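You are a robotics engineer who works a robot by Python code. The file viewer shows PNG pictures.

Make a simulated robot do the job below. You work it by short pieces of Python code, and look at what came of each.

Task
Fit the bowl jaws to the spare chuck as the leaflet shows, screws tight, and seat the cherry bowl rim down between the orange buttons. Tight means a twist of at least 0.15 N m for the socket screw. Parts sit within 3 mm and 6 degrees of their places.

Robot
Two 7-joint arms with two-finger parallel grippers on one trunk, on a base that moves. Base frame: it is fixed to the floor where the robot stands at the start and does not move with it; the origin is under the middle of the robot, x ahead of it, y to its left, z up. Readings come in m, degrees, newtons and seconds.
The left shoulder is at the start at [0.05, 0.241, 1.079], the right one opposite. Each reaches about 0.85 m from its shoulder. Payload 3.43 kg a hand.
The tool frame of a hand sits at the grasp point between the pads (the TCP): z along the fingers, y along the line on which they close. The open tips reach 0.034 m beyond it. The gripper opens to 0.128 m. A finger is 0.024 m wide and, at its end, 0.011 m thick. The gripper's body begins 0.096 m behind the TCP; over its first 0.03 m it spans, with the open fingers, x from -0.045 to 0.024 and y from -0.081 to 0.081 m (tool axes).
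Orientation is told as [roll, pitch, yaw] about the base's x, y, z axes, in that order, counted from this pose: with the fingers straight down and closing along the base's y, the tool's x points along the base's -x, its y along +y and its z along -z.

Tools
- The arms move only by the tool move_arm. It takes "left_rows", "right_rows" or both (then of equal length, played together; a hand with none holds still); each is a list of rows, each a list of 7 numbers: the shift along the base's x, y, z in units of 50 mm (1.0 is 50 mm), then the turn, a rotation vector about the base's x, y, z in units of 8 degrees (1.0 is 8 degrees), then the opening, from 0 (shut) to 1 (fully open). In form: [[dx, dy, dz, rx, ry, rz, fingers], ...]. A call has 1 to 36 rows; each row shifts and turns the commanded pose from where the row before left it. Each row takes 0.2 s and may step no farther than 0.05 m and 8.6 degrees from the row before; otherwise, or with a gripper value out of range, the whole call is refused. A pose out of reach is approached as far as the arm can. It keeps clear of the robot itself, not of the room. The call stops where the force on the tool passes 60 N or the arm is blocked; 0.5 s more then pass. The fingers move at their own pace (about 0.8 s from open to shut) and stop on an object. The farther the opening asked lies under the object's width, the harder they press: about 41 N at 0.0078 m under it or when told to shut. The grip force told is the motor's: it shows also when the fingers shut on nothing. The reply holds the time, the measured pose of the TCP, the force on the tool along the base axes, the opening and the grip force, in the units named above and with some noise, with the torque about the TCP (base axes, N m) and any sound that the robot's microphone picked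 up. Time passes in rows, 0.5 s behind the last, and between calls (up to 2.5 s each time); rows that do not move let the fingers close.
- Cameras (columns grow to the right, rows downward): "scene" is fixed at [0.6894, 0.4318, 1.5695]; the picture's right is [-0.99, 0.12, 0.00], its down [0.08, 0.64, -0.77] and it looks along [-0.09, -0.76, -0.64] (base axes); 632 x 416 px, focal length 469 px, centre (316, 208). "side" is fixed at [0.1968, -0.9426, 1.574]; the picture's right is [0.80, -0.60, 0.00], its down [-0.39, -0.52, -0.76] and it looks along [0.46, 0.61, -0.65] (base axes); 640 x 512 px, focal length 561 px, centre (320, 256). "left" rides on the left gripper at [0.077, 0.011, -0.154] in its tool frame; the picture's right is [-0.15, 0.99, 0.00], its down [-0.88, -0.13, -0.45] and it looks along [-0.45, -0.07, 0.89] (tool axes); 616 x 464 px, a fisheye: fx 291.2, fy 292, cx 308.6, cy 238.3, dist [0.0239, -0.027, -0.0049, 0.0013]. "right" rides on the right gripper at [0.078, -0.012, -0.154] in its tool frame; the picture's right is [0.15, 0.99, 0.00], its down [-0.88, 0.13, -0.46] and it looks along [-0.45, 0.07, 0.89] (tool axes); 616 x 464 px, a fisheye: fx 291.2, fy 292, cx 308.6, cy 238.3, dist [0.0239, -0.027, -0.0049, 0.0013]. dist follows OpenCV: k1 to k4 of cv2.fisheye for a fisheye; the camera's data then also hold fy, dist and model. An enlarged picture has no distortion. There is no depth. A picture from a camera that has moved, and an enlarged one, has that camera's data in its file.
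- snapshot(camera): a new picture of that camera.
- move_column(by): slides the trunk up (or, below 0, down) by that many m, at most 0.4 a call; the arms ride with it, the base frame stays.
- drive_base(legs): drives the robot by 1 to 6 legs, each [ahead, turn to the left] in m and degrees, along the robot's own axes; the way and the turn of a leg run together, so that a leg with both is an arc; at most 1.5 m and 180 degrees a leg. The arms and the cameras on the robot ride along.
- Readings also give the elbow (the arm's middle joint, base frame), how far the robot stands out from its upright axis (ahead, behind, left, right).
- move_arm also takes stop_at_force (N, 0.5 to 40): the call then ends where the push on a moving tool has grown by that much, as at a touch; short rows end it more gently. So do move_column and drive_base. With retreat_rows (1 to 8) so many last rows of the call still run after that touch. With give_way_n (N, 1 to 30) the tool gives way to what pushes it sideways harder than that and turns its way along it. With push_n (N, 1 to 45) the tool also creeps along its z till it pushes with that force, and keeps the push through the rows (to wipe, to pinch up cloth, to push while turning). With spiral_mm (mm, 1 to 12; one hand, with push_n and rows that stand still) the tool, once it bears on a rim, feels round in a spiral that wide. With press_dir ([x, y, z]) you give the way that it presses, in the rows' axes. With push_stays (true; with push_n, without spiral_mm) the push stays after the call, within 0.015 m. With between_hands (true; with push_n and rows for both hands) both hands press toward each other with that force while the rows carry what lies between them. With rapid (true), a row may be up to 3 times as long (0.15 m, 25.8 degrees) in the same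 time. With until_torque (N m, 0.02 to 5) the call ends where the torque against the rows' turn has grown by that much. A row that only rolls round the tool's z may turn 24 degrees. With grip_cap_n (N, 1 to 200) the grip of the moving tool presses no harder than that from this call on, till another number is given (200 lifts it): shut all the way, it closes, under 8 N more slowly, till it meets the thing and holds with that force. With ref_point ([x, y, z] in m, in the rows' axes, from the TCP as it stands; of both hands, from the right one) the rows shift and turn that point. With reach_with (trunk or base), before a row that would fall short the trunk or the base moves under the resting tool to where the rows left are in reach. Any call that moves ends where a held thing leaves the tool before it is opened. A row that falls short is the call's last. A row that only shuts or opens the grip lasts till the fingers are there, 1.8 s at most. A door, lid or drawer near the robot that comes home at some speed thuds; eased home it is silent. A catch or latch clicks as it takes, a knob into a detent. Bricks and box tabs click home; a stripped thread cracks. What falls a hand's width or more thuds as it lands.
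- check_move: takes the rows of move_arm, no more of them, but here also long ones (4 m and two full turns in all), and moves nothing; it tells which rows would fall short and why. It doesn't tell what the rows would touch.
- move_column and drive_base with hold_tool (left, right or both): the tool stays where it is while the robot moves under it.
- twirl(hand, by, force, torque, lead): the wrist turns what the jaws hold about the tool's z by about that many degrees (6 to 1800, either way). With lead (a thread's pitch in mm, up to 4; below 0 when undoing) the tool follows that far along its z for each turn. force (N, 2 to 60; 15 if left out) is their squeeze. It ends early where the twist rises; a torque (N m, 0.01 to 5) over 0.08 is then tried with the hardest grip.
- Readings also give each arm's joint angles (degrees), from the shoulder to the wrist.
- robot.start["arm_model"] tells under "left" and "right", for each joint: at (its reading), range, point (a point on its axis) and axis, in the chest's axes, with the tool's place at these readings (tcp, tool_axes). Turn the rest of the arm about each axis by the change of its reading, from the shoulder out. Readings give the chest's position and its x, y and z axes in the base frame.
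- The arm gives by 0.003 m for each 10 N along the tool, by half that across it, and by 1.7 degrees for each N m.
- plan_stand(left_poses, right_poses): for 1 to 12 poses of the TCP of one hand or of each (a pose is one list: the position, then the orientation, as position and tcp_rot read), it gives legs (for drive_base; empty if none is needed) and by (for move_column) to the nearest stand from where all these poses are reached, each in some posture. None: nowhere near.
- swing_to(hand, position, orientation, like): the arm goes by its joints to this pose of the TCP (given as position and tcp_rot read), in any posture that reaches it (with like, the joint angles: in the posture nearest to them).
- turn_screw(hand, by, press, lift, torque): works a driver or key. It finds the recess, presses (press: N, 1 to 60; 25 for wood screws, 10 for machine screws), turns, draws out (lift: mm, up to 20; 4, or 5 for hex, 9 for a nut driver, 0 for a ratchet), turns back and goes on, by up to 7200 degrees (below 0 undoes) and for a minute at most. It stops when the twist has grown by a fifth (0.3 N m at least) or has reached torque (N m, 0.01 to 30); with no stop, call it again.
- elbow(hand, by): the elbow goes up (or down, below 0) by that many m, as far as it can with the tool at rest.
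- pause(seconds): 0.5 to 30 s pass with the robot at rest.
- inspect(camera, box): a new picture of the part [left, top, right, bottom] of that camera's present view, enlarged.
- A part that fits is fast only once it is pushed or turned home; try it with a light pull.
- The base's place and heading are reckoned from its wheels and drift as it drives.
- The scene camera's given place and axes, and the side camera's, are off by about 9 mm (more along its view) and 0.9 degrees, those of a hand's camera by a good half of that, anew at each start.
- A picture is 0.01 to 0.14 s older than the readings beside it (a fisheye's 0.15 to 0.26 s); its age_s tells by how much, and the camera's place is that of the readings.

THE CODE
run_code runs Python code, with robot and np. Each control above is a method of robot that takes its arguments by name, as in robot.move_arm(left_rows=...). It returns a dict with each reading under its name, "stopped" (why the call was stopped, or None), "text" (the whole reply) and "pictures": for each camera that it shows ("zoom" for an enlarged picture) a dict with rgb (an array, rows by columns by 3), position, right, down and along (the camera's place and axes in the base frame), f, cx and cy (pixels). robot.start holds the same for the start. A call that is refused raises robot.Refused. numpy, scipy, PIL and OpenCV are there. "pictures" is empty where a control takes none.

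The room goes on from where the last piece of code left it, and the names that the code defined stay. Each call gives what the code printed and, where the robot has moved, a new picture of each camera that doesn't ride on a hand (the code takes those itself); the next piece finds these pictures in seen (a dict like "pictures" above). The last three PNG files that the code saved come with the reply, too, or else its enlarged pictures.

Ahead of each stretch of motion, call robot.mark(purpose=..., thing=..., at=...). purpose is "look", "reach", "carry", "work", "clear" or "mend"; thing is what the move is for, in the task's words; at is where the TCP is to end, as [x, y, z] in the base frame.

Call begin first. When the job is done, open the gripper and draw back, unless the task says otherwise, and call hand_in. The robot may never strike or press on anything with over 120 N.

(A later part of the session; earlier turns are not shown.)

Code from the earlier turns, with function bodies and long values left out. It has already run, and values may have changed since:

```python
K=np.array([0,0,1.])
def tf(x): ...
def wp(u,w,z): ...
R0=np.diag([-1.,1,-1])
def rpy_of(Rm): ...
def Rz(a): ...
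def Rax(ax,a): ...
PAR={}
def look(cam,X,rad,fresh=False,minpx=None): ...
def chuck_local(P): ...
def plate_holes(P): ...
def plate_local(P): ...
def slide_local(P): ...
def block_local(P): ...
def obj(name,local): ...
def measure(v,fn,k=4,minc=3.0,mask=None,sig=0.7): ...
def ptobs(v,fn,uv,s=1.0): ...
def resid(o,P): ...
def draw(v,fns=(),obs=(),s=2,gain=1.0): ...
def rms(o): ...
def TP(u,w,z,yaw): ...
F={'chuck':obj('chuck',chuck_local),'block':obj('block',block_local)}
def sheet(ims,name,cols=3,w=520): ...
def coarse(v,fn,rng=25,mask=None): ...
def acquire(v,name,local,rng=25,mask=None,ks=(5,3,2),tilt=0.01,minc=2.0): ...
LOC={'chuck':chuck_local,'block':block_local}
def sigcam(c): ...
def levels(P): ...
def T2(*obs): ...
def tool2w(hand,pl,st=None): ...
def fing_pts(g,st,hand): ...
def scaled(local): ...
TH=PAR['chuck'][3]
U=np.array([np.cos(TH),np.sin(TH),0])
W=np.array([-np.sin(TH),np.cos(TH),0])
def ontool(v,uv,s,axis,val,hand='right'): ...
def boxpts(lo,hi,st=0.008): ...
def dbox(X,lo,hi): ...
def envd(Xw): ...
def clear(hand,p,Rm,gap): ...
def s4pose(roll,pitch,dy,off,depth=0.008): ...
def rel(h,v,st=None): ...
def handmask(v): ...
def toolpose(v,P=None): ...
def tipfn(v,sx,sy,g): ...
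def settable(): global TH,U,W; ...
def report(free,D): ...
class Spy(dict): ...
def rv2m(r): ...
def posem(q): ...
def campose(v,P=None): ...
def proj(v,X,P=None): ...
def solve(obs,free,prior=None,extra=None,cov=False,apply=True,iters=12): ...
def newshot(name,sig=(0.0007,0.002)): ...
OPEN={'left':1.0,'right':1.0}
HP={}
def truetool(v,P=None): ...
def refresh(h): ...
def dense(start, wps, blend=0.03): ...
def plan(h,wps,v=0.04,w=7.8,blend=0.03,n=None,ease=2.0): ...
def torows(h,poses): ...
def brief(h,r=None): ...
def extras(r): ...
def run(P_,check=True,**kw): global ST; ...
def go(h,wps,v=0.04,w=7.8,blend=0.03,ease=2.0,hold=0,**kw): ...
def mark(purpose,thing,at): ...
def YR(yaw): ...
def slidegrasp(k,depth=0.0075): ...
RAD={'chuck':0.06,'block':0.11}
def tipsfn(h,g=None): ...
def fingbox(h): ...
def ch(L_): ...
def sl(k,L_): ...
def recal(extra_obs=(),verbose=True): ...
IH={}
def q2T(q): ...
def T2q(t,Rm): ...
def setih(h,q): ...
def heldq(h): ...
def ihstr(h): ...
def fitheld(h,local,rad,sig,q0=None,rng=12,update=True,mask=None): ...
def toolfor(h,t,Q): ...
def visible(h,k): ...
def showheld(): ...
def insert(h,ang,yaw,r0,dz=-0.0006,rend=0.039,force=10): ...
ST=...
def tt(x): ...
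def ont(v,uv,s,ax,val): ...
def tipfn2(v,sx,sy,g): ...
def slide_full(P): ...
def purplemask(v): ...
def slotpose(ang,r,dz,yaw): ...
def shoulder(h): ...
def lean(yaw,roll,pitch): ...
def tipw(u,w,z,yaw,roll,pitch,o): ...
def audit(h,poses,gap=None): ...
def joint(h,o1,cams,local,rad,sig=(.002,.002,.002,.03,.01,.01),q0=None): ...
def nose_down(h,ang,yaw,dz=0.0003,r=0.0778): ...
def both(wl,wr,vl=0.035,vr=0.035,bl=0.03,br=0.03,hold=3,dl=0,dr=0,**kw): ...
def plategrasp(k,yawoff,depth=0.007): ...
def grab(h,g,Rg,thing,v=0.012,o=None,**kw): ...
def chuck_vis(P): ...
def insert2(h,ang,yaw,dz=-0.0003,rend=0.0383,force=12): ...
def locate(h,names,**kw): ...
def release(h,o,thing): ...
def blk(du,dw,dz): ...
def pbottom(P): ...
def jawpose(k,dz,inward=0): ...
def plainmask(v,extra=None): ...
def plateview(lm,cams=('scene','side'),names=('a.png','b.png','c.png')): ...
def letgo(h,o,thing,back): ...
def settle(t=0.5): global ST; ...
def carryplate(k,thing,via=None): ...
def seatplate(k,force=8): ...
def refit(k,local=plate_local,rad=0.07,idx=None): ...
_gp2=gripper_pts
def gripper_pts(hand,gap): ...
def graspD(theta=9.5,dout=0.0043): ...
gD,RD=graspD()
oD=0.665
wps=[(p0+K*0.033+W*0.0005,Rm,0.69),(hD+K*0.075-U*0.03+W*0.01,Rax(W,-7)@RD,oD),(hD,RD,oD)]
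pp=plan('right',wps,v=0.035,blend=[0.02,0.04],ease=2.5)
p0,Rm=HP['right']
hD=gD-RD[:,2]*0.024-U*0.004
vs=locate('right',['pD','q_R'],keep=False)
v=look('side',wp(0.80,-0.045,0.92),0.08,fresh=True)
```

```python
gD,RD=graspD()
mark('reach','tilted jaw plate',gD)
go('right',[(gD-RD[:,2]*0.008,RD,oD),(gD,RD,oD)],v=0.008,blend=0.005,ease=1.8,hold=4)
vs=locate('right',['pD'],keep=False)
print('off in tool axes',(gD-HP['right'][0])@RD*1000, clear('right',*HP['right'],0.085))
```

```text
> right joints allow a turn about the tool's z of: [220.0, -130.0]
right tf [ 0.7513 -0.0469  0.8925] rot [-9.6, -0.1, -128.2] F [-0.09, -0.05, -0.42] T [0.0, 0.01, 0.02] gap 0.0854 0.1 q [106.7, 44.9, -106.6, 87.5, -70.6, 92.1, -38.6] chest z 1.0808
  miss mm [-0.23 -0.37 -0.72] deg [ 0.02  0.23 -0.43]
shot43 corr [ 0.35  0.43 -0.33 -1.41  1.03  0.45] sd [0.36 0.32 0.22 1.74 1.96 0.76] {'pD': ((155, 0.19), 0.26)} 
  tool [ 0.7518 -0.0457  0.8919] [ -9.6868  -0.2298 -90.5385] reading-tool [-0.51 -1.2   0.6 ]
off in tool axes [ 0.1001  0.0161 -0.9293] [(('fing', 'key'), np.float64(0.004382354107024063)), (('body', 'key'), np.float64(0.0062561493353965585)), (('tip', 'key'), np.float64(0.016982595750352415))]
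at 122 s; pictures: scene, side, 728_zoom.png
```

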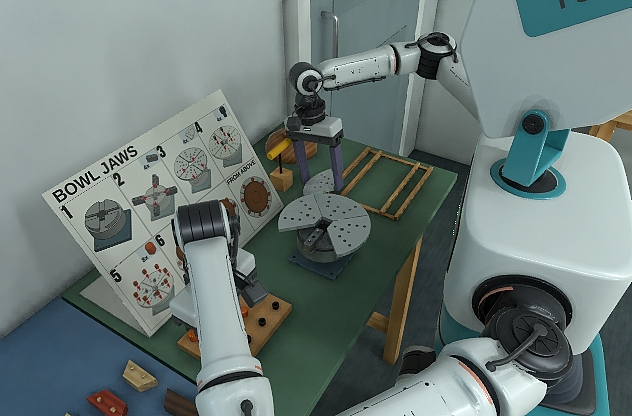

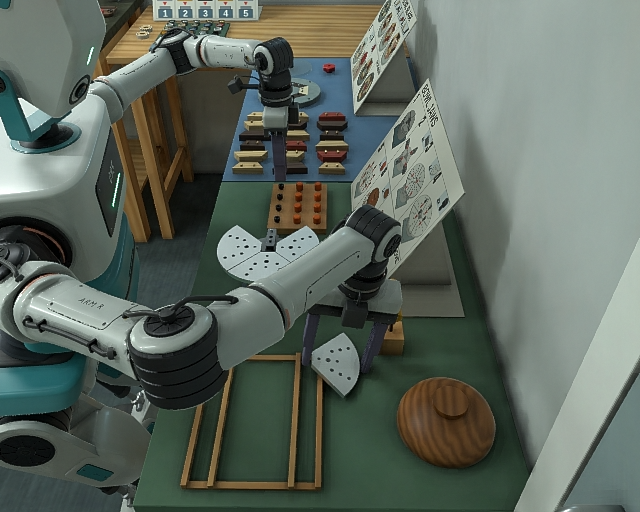

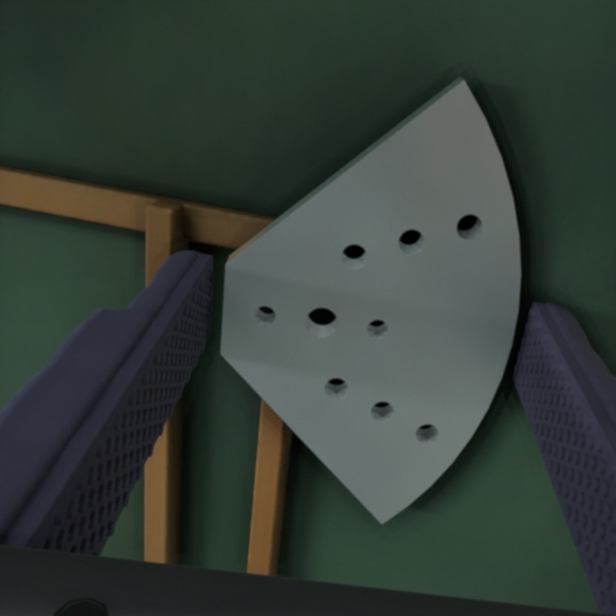

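```python
gD,RD=graspD()
print(tf(HP['right'][0]-gD)*1000)
p,Rm=HP['right']
mark('reach','jaw plate',p)
run({'right':[(p-Rm[:,2]*0.0005,Rm,0.665),(p-Rm[:,2]*0.0005,Rm,0)]},check=False)
print(ST['text'])
vs=locate('right',['q_R','q_N','q_F','j_L','block'],keep=False)
v,o=fitheld('right',plate_local,0.072,[.002,.002,.001,.03,.03,.03],q0=PAR['pD'])
showheld()
draw(v,[obj('held',plate_local)],gain=1.5).save('a.png')
```

```text
[-0.1695 -0.0998 -0.9138]
  > right joints allow a turn about the tool's z of: [220.0, -130.0]
right tf [ 0.7524 -0.0461  0.8939] rot [-9.6, -0.1, -128.2] F [0.8, 0.1, 1.2] T [0.01, 0.0, 0.03] gap 0.0772 40.5 q [106.8, 44.8, -106.5, 87.3, -70.5, 92.2, -38.6] chest z 1.0808
  miss mm [1.51 0.17 1.01] deg [ 0.05 -0.17  0.05]
t: 123.4
left_position: [0.7735, -0.0224, 0.9343]
left_tcp_rot: [-0.2, -0.2, -37.5]
left_ft_force: [-0.3, 0.4, 0.0]
left_torque: [-0.03, 0.02, 0.02]
left_finger_gap: 0.0266
left_grasp_force: 0.0
left_joint angles: [98.3, 53.1, -84.2, 104.6, -82.0, 100.5, -137.9]
left_elbow: [0.6979, 0.2648, 1.1119]
right_position: [0.5677, -0.496, 0.8939]
right_tcp_rot: [-9.6, -0.1, -128.2]
right_ft_force: [0.8, 0.1, 1.2]
right_torque: [0.01, 0.0, 0.03]
right_finger_gap: 0.0772
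right_grasp_force: 40.5
right_joint angles: [106.8, 44.8, -106.5, 87.3, -70.5, 92.2, -38.6]
right_elbow: [0.3028, -0.5677, 1.1447]
right joints allow a turn about the tool's z of: [220.0, -130.0]
trunk travel left (down, up): [-0.252, 0.15]
robot x, y, heading: [0.2612, -0.0457, -27.2]
stands out: [0.569, 0.28, 0.542, 0.515]
chest position: [0.2612, -0.0468, 1.0808]
chest axes: [[0.8897, -0.4565, 0.0], [0.4565, 0.8897, 0.0], [0.0, 0.0, 1.0]]
no landmarks
held (158, 0.32) (158, 0.35) move mm [ 1.25 -0.17  0.04] deg [ 0.01 -0.07 -0.2 ] sd [0.05 0.04 0.14 0.78 2.47 3.5 ]
inhand [ -0.3  -13.    28.24] rot [ 0.09  1.98 90.37]
held rel chuck [ 108.6727 -195.8699  -56.9069] yaw -0.130006319856581 tilt(u,w) [ 0.0914 11.559 ]
at 123 s; pictures: scene, side, a.png
```

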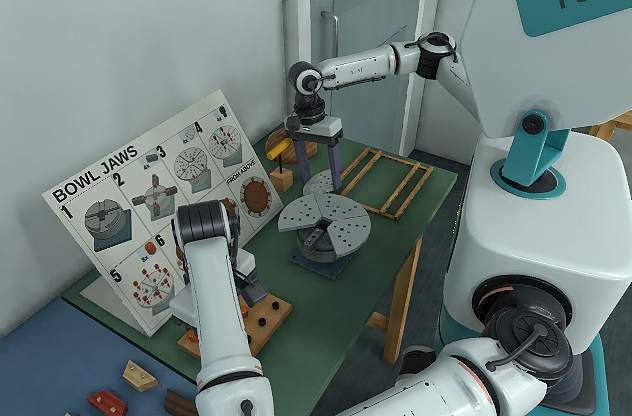

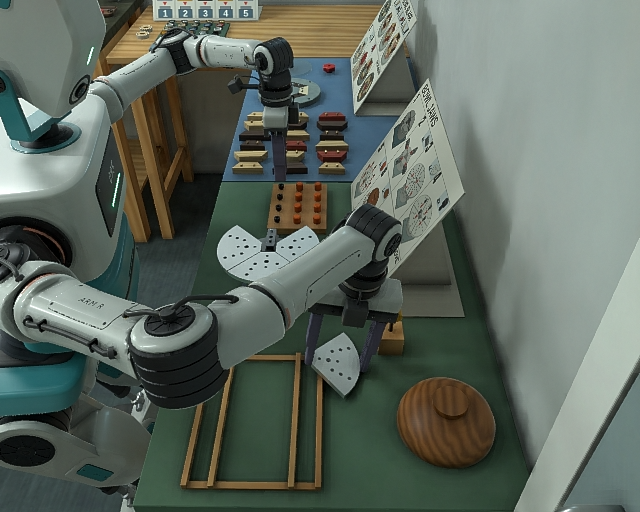

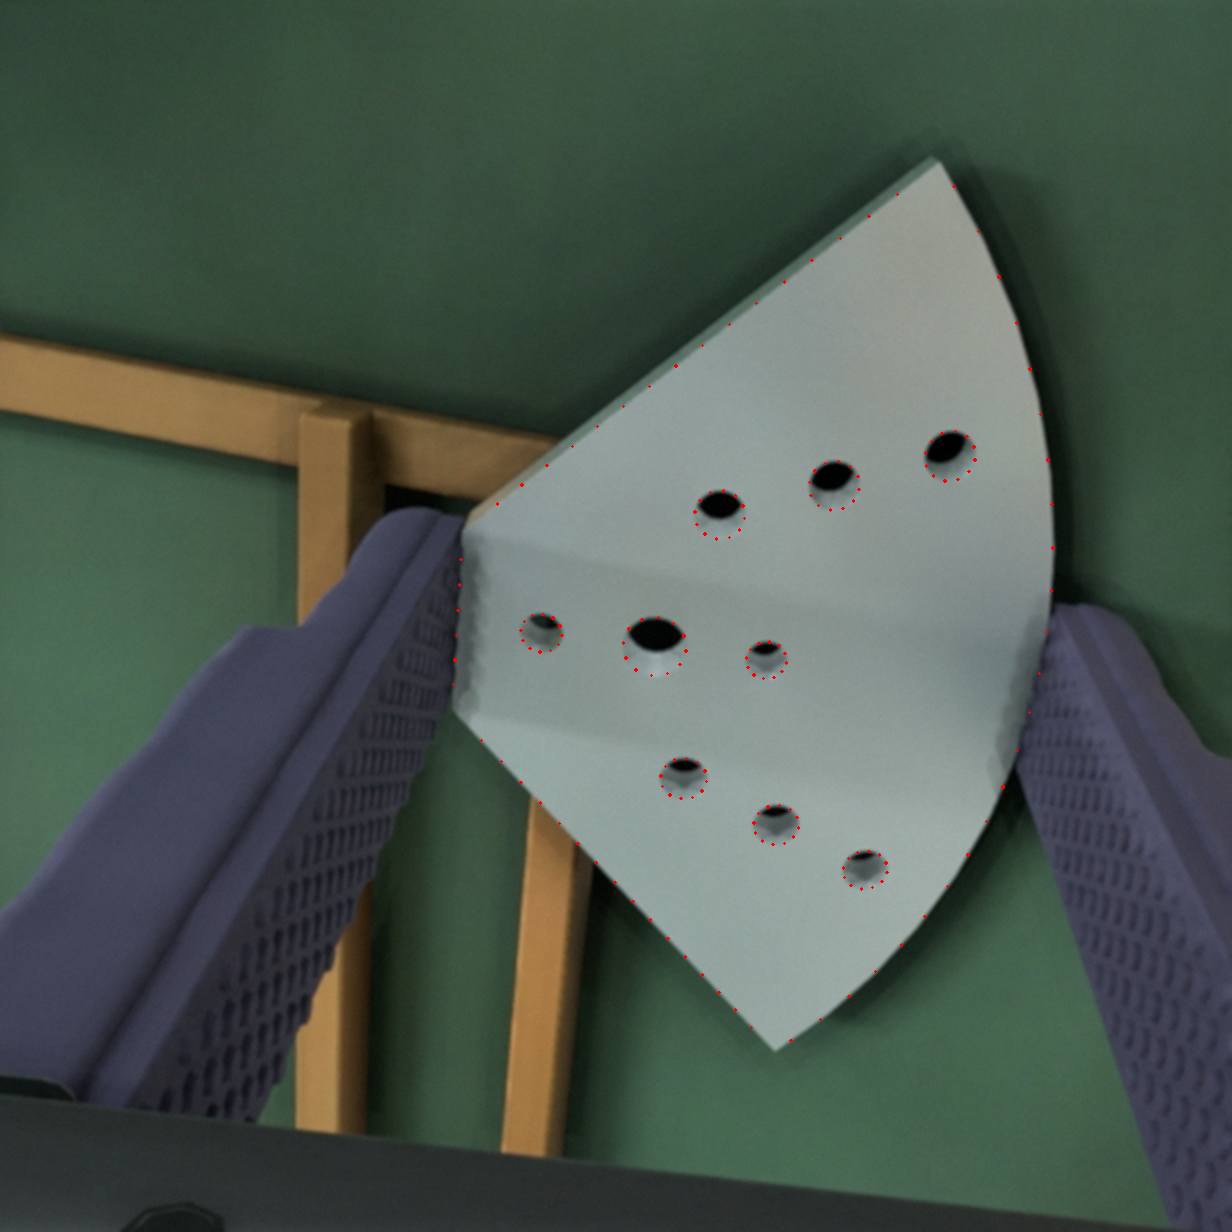

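```python
hv=toolfor('right',*jawpose('L',0.0115)); p0,Rm=HP['right']
print('target',tf(hv[0]),rpy_of(hv[1]))
Rlev=toolfor('right',PAR['held'][:3],Rz(np.degrees(TH)))[1]
w1=p0+K*0.03-U*0.004
w2=p0+K*0.085-U*0.05+W*0.015
w3=hv[0]+K*0.018-W*0.04
wps=[(w1,Rm,0),(w2,Rlev,0),(w3,hv[1],0),(hv[0]+K*0.012,hv[1],0),(hv[0],hv[1],0)]
pl=plan('right',wps,v=0.035,blend=[0.02,0.05,0.03,0.01],ease=2.5)
audit('right',pl,gap=0.078)
# plate corners along the way
pc=np.array([[-0.026,0.012,-0.008],[-0.026,-0.012,-0.008],[0.026,0.064,-0.008],[0.026,-0.064,-0.008],[0.052,0,-0.008]])
for p,R_,o in pl:
    t=p+R_@IH['right'][0]; Q=R_@IH['right'][1]; C=pc@Q.T+t
    print(np.round(tf(t),3),'minz %.3f'%C[:,2].min(),'min dist chuck %.3f'%np.linalg.norm(C[:,:2]-PAR['chuck'][:2],axis=1).min(),{k:round(d,3) for k,d in envd(C).items()})
print(robot.check_move(right_rows=torows('right',pl))['text'])
```

```text
target [0.6273 0.2019 0.9815] [  1.9766  -0.0745 -37.9487]
0 [ 0.746 -0.046  0.869] reach 0.470 [(('fing', 'key'), 9), (('body', 'key'), 17)]
1 [ 0.741 -0.044  0.89 ] reach 0.464 [(('fing', 'key'), 19), (('tip', 'key'), 26)]
2 [ 0.725 -0.038  0.916] reach 0.433 [(('fing', 'key'), 44), (('tip', 'key'), 47)]
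3 [ 0.707 -0.024  0.936] reach 0.407 [(('fing', 'key'), 65), (('tip', 'key'), 69)]
4 [ 0.697 -0.007  0.945] reach 0.397 [(('fing', 'key'), 78), (('tip', 'key'), 79)]
5 [0.689 0.009 0.949] reach 0.394 [(('fing', 'key'), 87), (('tip', 'key'), 87)]
6 [0.683 0.025 0.95 ] reach 0.394 [(('tip', 'key'), 94), (('fing', 'key'), 94)]
7 [0.676 0.041 0.952] reach 0.394 [(('tip', 'leaf'), 101), (('tip', 'key'), 103)]
8 [0.67  0.057 0.954] reach 0.396 [(('tip', 'leaf'), 109), (('tip', 'key'), 117)]
9 [0.664 0.073 0.956] reach 0.398 [(('tip', 'leaf'), 118), (('fing', 'leaf'), 134)]
10 [0.657 0.089 0.957] reach 0.401 [(('tip', 'leaf'), 128), (('fing', 'leaf'), 144)]
11 [0.651 0.104 0.959] reach 0.405 [(('tip', 'leaf'), 139), (('fing', 'leaf'), 155)]
12 [0.645 0.12  0.961] reach 0.409 [(('tip', 'leaf'), 149), (('fing', 'leaf'), 166)]
13 [0.638 0.136 0.963] reach 0.414 [(('tip', 'leaf'), 161), (('fing', 'leaf'), 178)]
14 [0.632 0.154 0.964] reach 0.421 [(('tip', 'leaf'), 172), (('fing', 'leaf'), 190)]
15 [0.627 0.184 0.962] reach 0.437 [(('tip', 'leaf'), 179), (('fing', 'leaf'), 196)]
16 [0.627 0.203 0.955] reach 0.447 [(('tip', 'leaf'), 175), (('fing', 'leaf'), 192)]
17 [0.627 0.203 0.948] reach 0.444 [(('tip', 'leaf'), 171), (('fing', 'leaf'), 188)]
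[ 0.735 -0.046  0.877] minz 0.859 min dist chuck 0.186 {'leaf': np.float64(0.057), 'wall': np.float64(0.231), 'key': np.float64(0.041), 'bowl': np.float64(0.078)}
[ 0.729 -0.045  0.898] minz 0.881 min dist chuck 0.182 {'leaf': np.float64(0.064), 'wall': np.float64(0.236), 'key': np.float64(0.045), 'bowl': np.float64(0.089)}
[ 0.712 -0.038  0.923] minz 0.909 min dist chuck 0.166 {'leaf': np.float64(0.082), 'wall': np.float64(0.252), 'key': np.float64(0.06), 'bowl': np.float64(0.114)}
[ 0.695 -0.025  0.942] minz 0.932 min dist chuck 0.141 {'leaf': np.float64(0.103), 'wall': np.float64(0.269), 'key': np.float64(0.082), 'bowl': np.float64(0.139)}
[ 0.684 -0.01   0.95 ] minz 0.942 min dist chuck 0.115 {'leaf': np.float64(0.11), 'wall': np.float64(0.28), 'key': np.float64(0.095), 'bowl': np.float64(0.152)}
[0.677 0.005 0.954] minz 0.946 min dist chuck 0.093 {'leaf': np.float64(0.107), 'wall': np.float64(0.289), 'key': np.float64(0.103), 'bowl': np.float64(0.161)}
[0.671 0.019 0.956] minz 0.948 min dist chuck 0.073 {'leaf': np.float64(0.108), 'wall': np.float64(0.293), 'key': np.float64(0.106), 'bowl': np.float64(0.171)}
[0.665 0.034 0.958] minz 0.950 min dist chuck 0.055 {'leaf': np.float64(0.113), 'wall': np.float64(0.292), 'key': np.float64(0.106), 'bowl': np.float64(0.183)}
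[0.66  0.048 0.959] minz 0.951 min dist chuck 0.038 {'leaf': np.float64(0.115), 'wall': np.float64(0.293), 'key': np.float64(0.107), 'bowl': np.float64(0.197)}
[0.655 0.063 0.961] minz 0.953 min dist chuck 0.025 {'leaf': np.float64(0.109), 'wall': np.float64(0.295), 'key': np.float64(0.108), 'bowl': np.float64(0.213)}
[0.65  0.078 0.963] minz 0.955 min dist chuck 0.021 {'leaf': np.float64(0.108), 'wall': np.float64(0.297), 'key': np.float64(0.113), 'bowl': np.float64(0.231)}
[0.645 0.093 0.964] minz 0.956 min dist chuck 0.027 {'leaf': np.float64(0.112), 'wall': np.float64(0.301), 'key': np.float64(0.122), 'bowl': np.float64(0.25)}
[0.64  0.108 0.966] minz 0.958 min dist chuck 0.032 {'leaf': np.float64(0.117), 'wall': np.float64(0.305), 'key': np.float64(0.136), 'bowl': np.float64(0.271)}
[0.636 0.123 0.968] minz 0.960 min dist chuck 0.031 {'leaf': np.float64(0.123), 'wall': np.float64(0.311), 'key': np.float64(0.154), 'bowl': np.float64(0.293)}
[0.631 0.141 0.969] minz 0.961 min dist chuck 0.036 {'leaf': np.float64(0.129), 'wall': np.float64(0.318), 'key': np.float64(0.175), 'bowl': np.float64(0.318)}
[0.628 0.171 0.968] minz 0.960 min dist chuck 0.013 {'leaf': np.float64(0.133), 'wall': np.float64(0.323), 'key': np.float64(0.204), 'bowl': np.float64(0.339)}
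[0.628 0.19  0.961] minz 0.953 min dist chuck 0.018 {'leaf': np.float64(0.13), 'wall': np.float64(0.323), 'key': np.float64(0.218), 'bowl': np.float64(0.35)}
[0.628 0.19  0.953] minz 0.945 min dist chuck 0.018 {'leaf': np.float64(0.126), 'wall': np.float64(0.323), 'key': np.float64(0.219), 'bowl': np.float64(0.348)}
every row is in reach
at 123 s; pictures: scene, side
```

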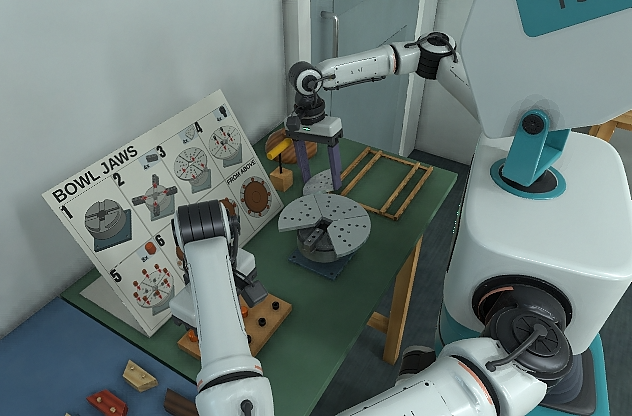

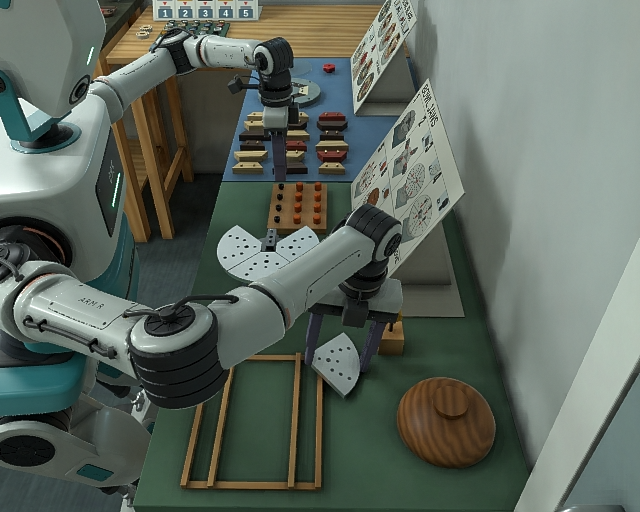

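```python
w2=p0+K*0.105-U*0.045+W*0.012
w3=hv[0]+K*0.02-W*0.035
wps=[(w1,Rm,0),(w2,Rlev,0),(w3,hv[1],0),(hv[0]+K*0.012,hv[1],0),(hv[0],hv[1],0)]
mark('carry','jaw plate',toolfor('right',*jawpose('L',0))[0])
go('right',wps,v=0.035,blend=[0.02,0.05,0.03,0.01],ease=2.5,hold=5)
plateview(['q_R','q_N','q_F','block'])
print('want',tf(jawpose('L',0)[0]-PAR['chuck'][:3])*1000,np.degrees(PAR['j_L'][3]-TH))
```

```text
> right joints allow a turn about the tool's z of: [300.0, -80.0]
right tf [0.6278 0.1984 0.9833] rot [1.8, -0.2, -38.2] F [0.39, 0.0, -1.23] T [-0.02, 0.0, -0.01] gap 0.0772 41.1 q [111.5, 14.0, -89.7, 94.8, -68.9, 91.7, -87.4] chest z 1.0804
  miss mm [ 0.06 -2.11  0.2 ] deg [-0.04  0.02 -0.08]
shot45 corr [-0.75  0.66 -0.09 -0.71 -1.73 -0.75] sd [0.12 0.1  0.08 0.5  0.53 0.27] {'q_R': ((159, 0.21), 0.22), 'q_N': ((169, 0.33), 0.28), 'q_F': ((66, 0.18), 0.22), 'block': ((47, 0.31), 0.5)} 
  tool [0.6266 0.1999 0.9817] [ 1.9593 -0.1844 -0.4292] reading-tool [ 1.18 -1.5   1.56]
held (164, 0.16) (164, 0.15) move mm [ 0.04  0.03 -0.11] deg [ 0.01 -0.07  0.04] sd [0.05 0.03 0.14 0.79 2.72 2.22]
inhand [ -0.35 -12.98  28.35] rot [ 0.07  2.05 90.38]
scene (121, 0.1)
side (69, 0.11)
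[(164, 0.23), (121, 0.17), (69, 0.11)]
held rel chuck [-0.1715 37.7123 28.5061] yaw 89.90814804781023 tilt(u,w) [-0.1156 -0.1081]
inhand [ -0.33 -12.97  28.26] rot [ 0.03  2.08 90.37]
want [ 0.371  39.7002 16.6816] 90.06063005514125
at 128 s; pictures: scene, side, a.png, b.png, c.png
```

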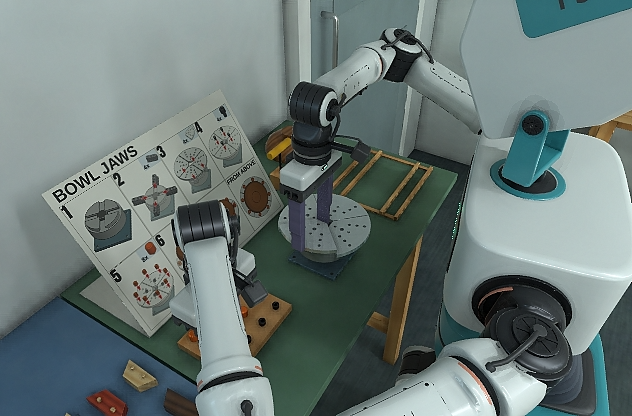

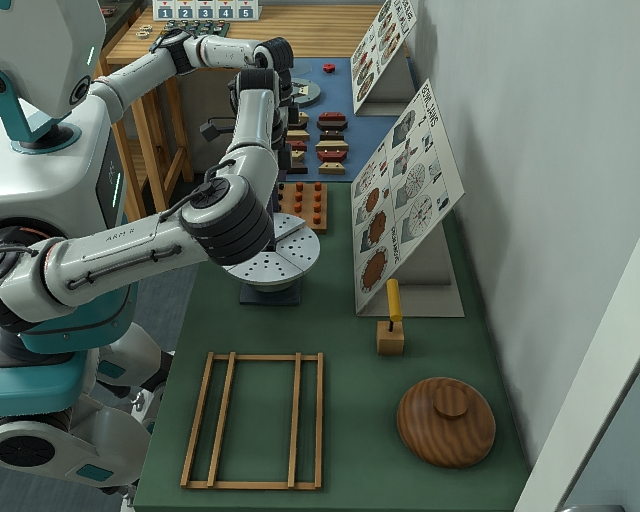

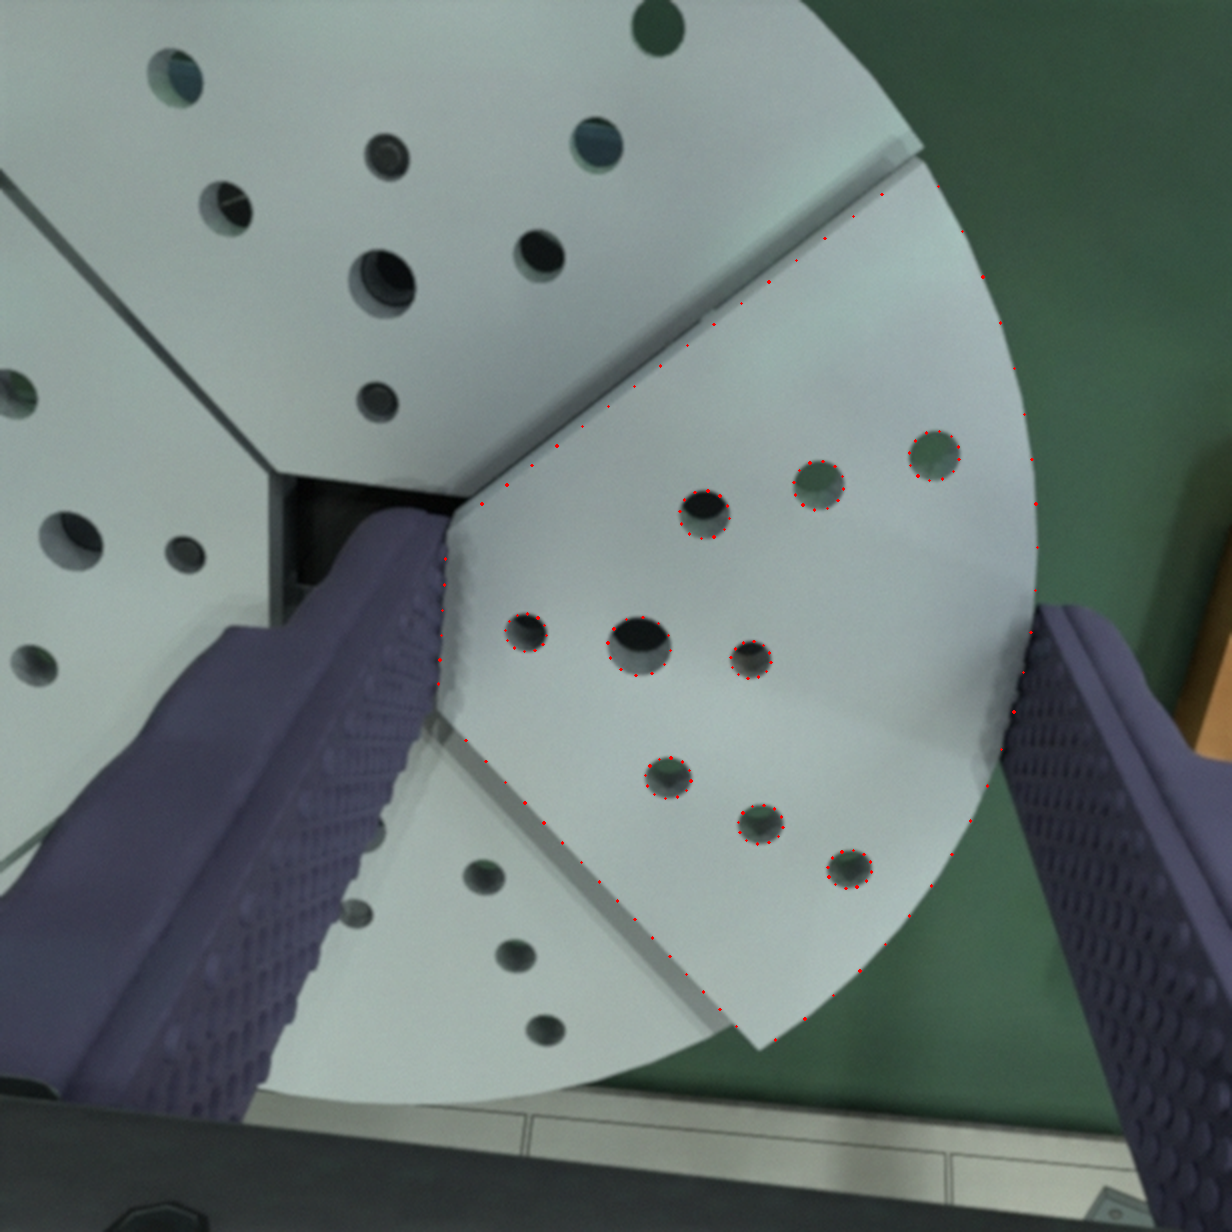

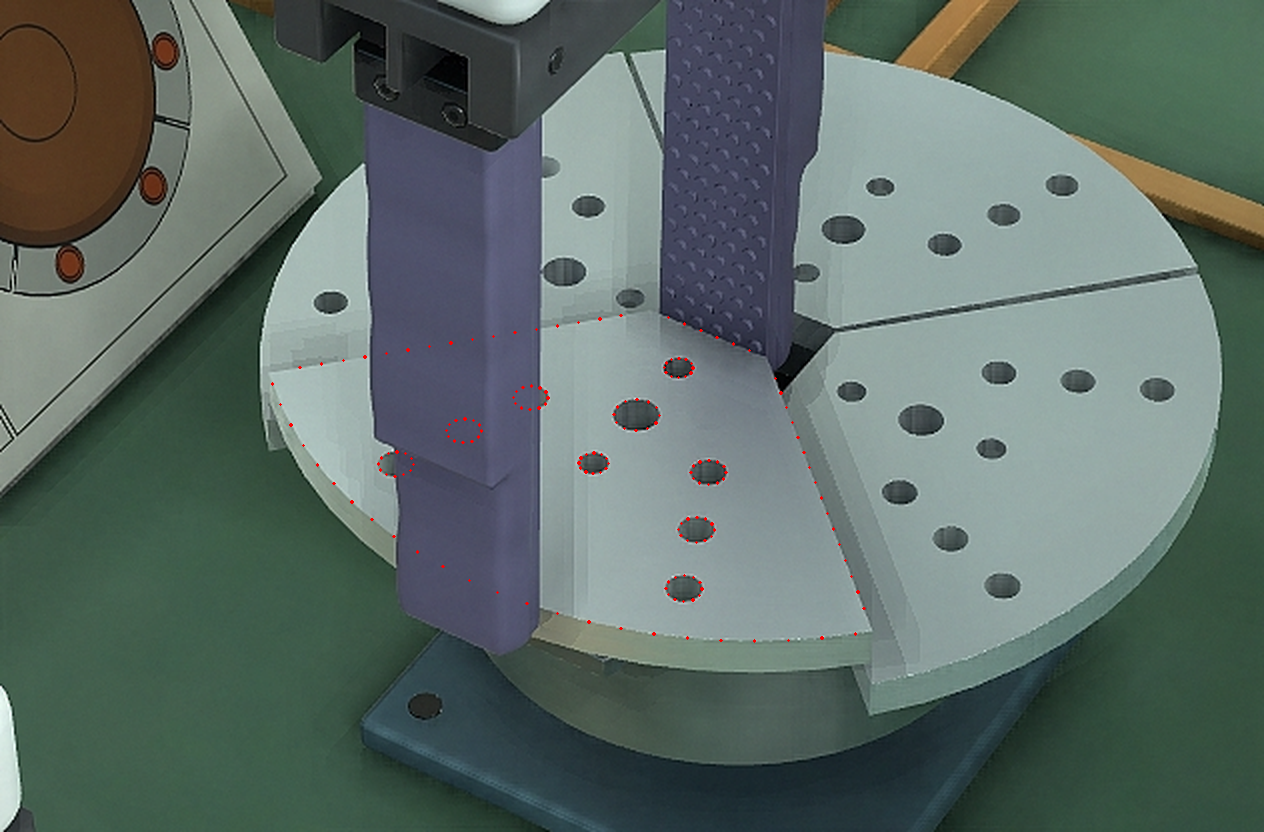

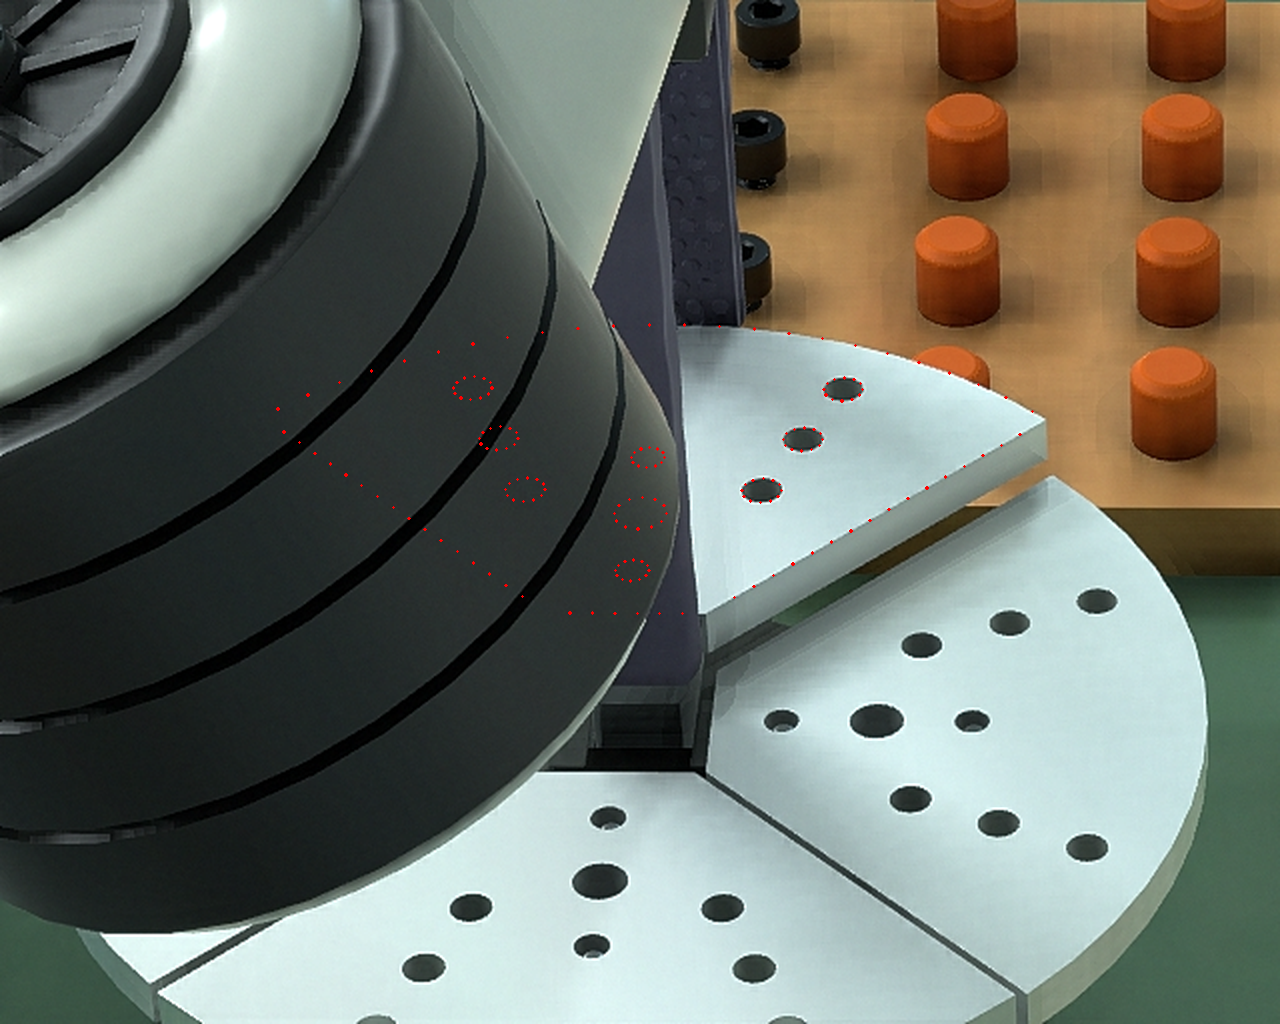

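```python
mark('carry','jaw plate',toolfor('right',*jawpose('L',0))[0])
poses=[toolfor('right',*jawpose('L',z))+(0,) for z in (0.0108,0.0098,0.009)]
run({'right':poses+[poses[-1]]*3})
plateview(['q_R','q_N','q_F','block'],cams=('scene',),names=('a.png','b.png'))
import os
for n in('a.png','b.png'): os.remove(n)
```

```text
> right joints allow a turn about the tool's z of: [300.0, -80.0]
right tf [0.6264 0.2021 0.9796] rot [1.9, 0.0, -37.7] F [-0.01, -0.18, -1.42] T [0.05, 0.01, 0.02] gap 0.0772 41.0 q [111.2, 13.4, -89.9, 94.4, -69.3, 91.5, -87.8] chest z 1.0804
  miss mm [0.11 0.93 0.  ] deg [-0.14  0.08  0.37]
shot46 corr [-0.29  0.83 -0.48 -0.39 -0.84 -0.36] sd [0.12 0.1  0.08 0.51 0.55 0.28] {'q_R': ((165, 0.19), 0.21), 'q_N': ((169, 0.18), 0.2), 'q_F': ((79, 0.87), 0.38), 'block': ((39, 0.11), 2.6)} 
  tool [0.6268 0.2032 0.9786] [ 1.9298 -0.0876  0.0417] reading-tool [-0.44 -1.17  0.99]
held (163, 0.15) (163, 0.15) move mm [-0.01  0.01 -0.07] deg [0.02 0.01 0.01] sd [0.05 0.03 0.14 0.79 2.73 2.2 ]
inhand [ -0.33 -12.96  28.33] rot [ 0.05  2.08 90.38]
scene (122, 0.12)
[(163, 0.19), (122, 0.15)]
held rel chuck [ 0.0088 41.0353 25.3326] yaw 90.39785317363679 tilt(u,w) [-0.1041 -0.0341]
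inhand [ -0.31 -12.97  28.26] rot [ 0.05  2.04 90.37]
at 129 s; pictures: scene, side, 768_zoom.png, 770_zoom.png, 772_zoom.png
```

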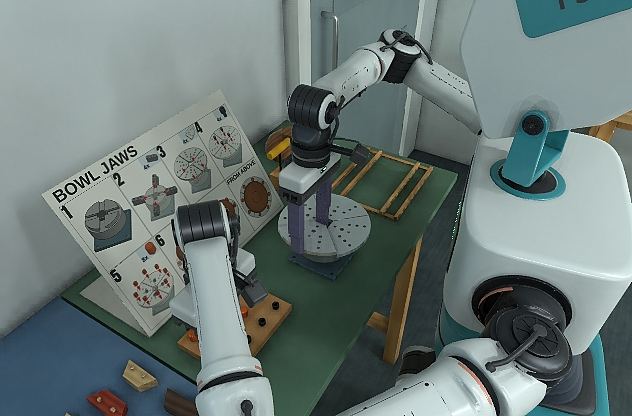

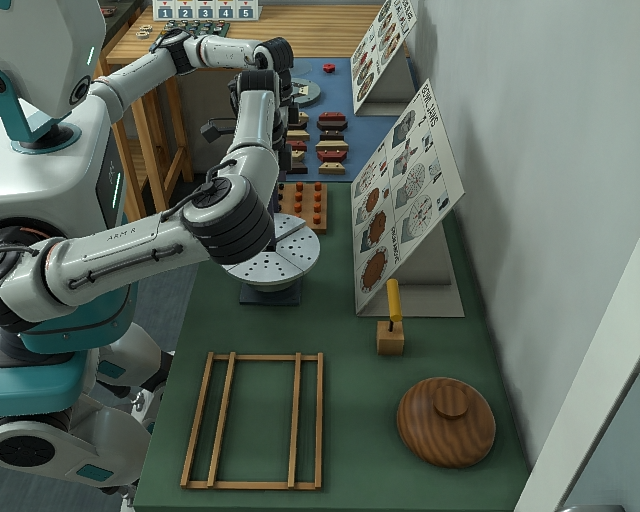

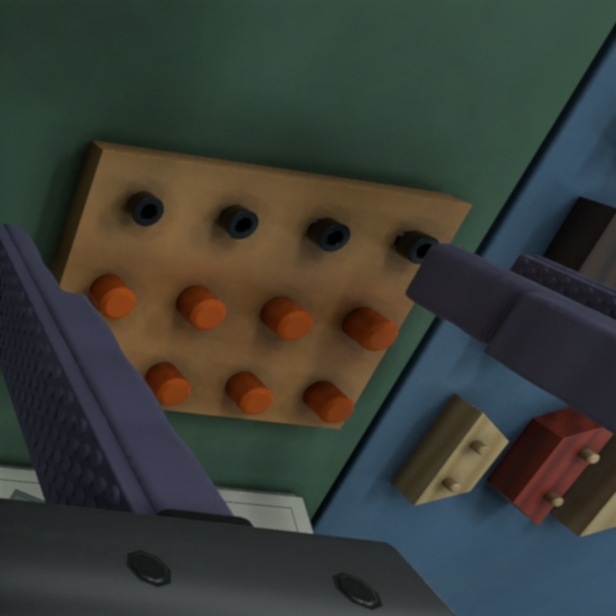

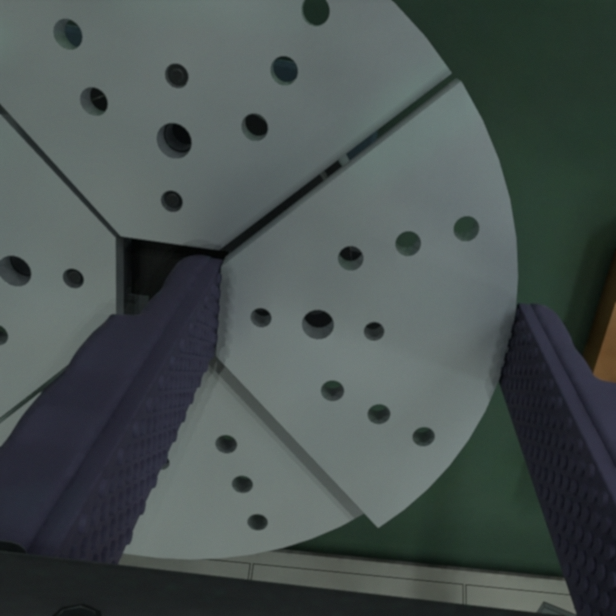

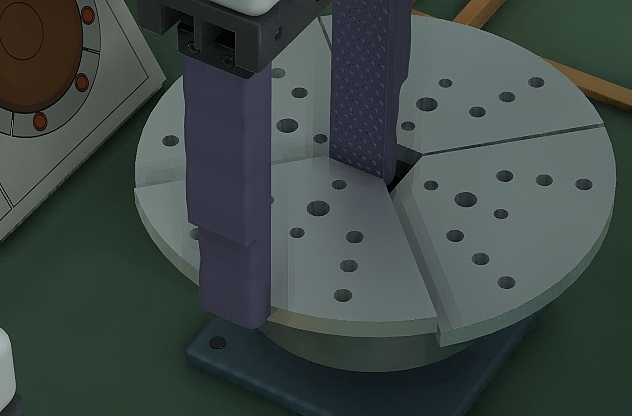

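```python
zs=[0.0082,0.0076,0.007,0.006,0.005,0.0036,0.0022,0.0008,-0.0003,-0.0012,-0.002]
poses=[toolfor('right',*jawpose('L',z,inward=-0.0002))+(0,) for z in zs]
mark('work','jaw plate',toolfor('right',*jawpose('L',0))[0])
run({'right':poses+[poses[-1]]*3},stop_at_force=8); print(ST['stopped'])
plateview(['q_R','q_N','q_F'],cams=('scene','side'))
```

```text
> right joints allow a turn about the tool's z of: [300.0, -80.0]
right tf [0.6256 0.2014 0.9707] rot [2.2, 0.1, -38.2] F [0.32, -0.11, 2.68] T [-0.12, 0.06, -0.03] gap 0.0772 40.6 q [110.3, 13.9, -90.3, 95.3, -70.0, 90.5, -87.2] chest z 1.0805
  miss mm [-0.08  1.13  1.87] deg [ 0.22  0.11 -0.11]
None
shot47 corr [-1.13 -0.45  0.2  -0.39 -1.93 -0.61] sd [0.14 0.15 0.11 0.85 0.66 0.29] {'q_R': ((161, 0.24), 0.24), 'q_N': ((168, 0.2), 0.22), 'q_F': ((72, 0.18), 0.25)} 
  tool [0.6269 0.2022 0.9702] [ 2.1971  0.088  -0.4546] reading-tool [-1.3  -0.76  0.47]
held (163, 0.14) (163, 0.13) move mm [ 0.03  0.01 -0.05] deg [-0.03 -0.13  0.02] sd [0.05 0.03 0.14 0.79 2.74 2.22]
inhand [ -0.34 -12.96  28.31] rot [-0.02  2.16 90.35]
scene (122, 0.12)
side (74, 0.11)
[(163, 0.16), (122, 0.13), (74, 0.09)]
held rel chuck [-0.1081 40.1523 16.8014] yaw 89.88576669195004 tilt(u,w) [0.1079 0.107 ]
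inhand [ -0.34 -12.97  28.32] rot [ 0.03  2.09 90.34]
at 132 s; pictures: scene, side, a.png, b.png, c.png
```

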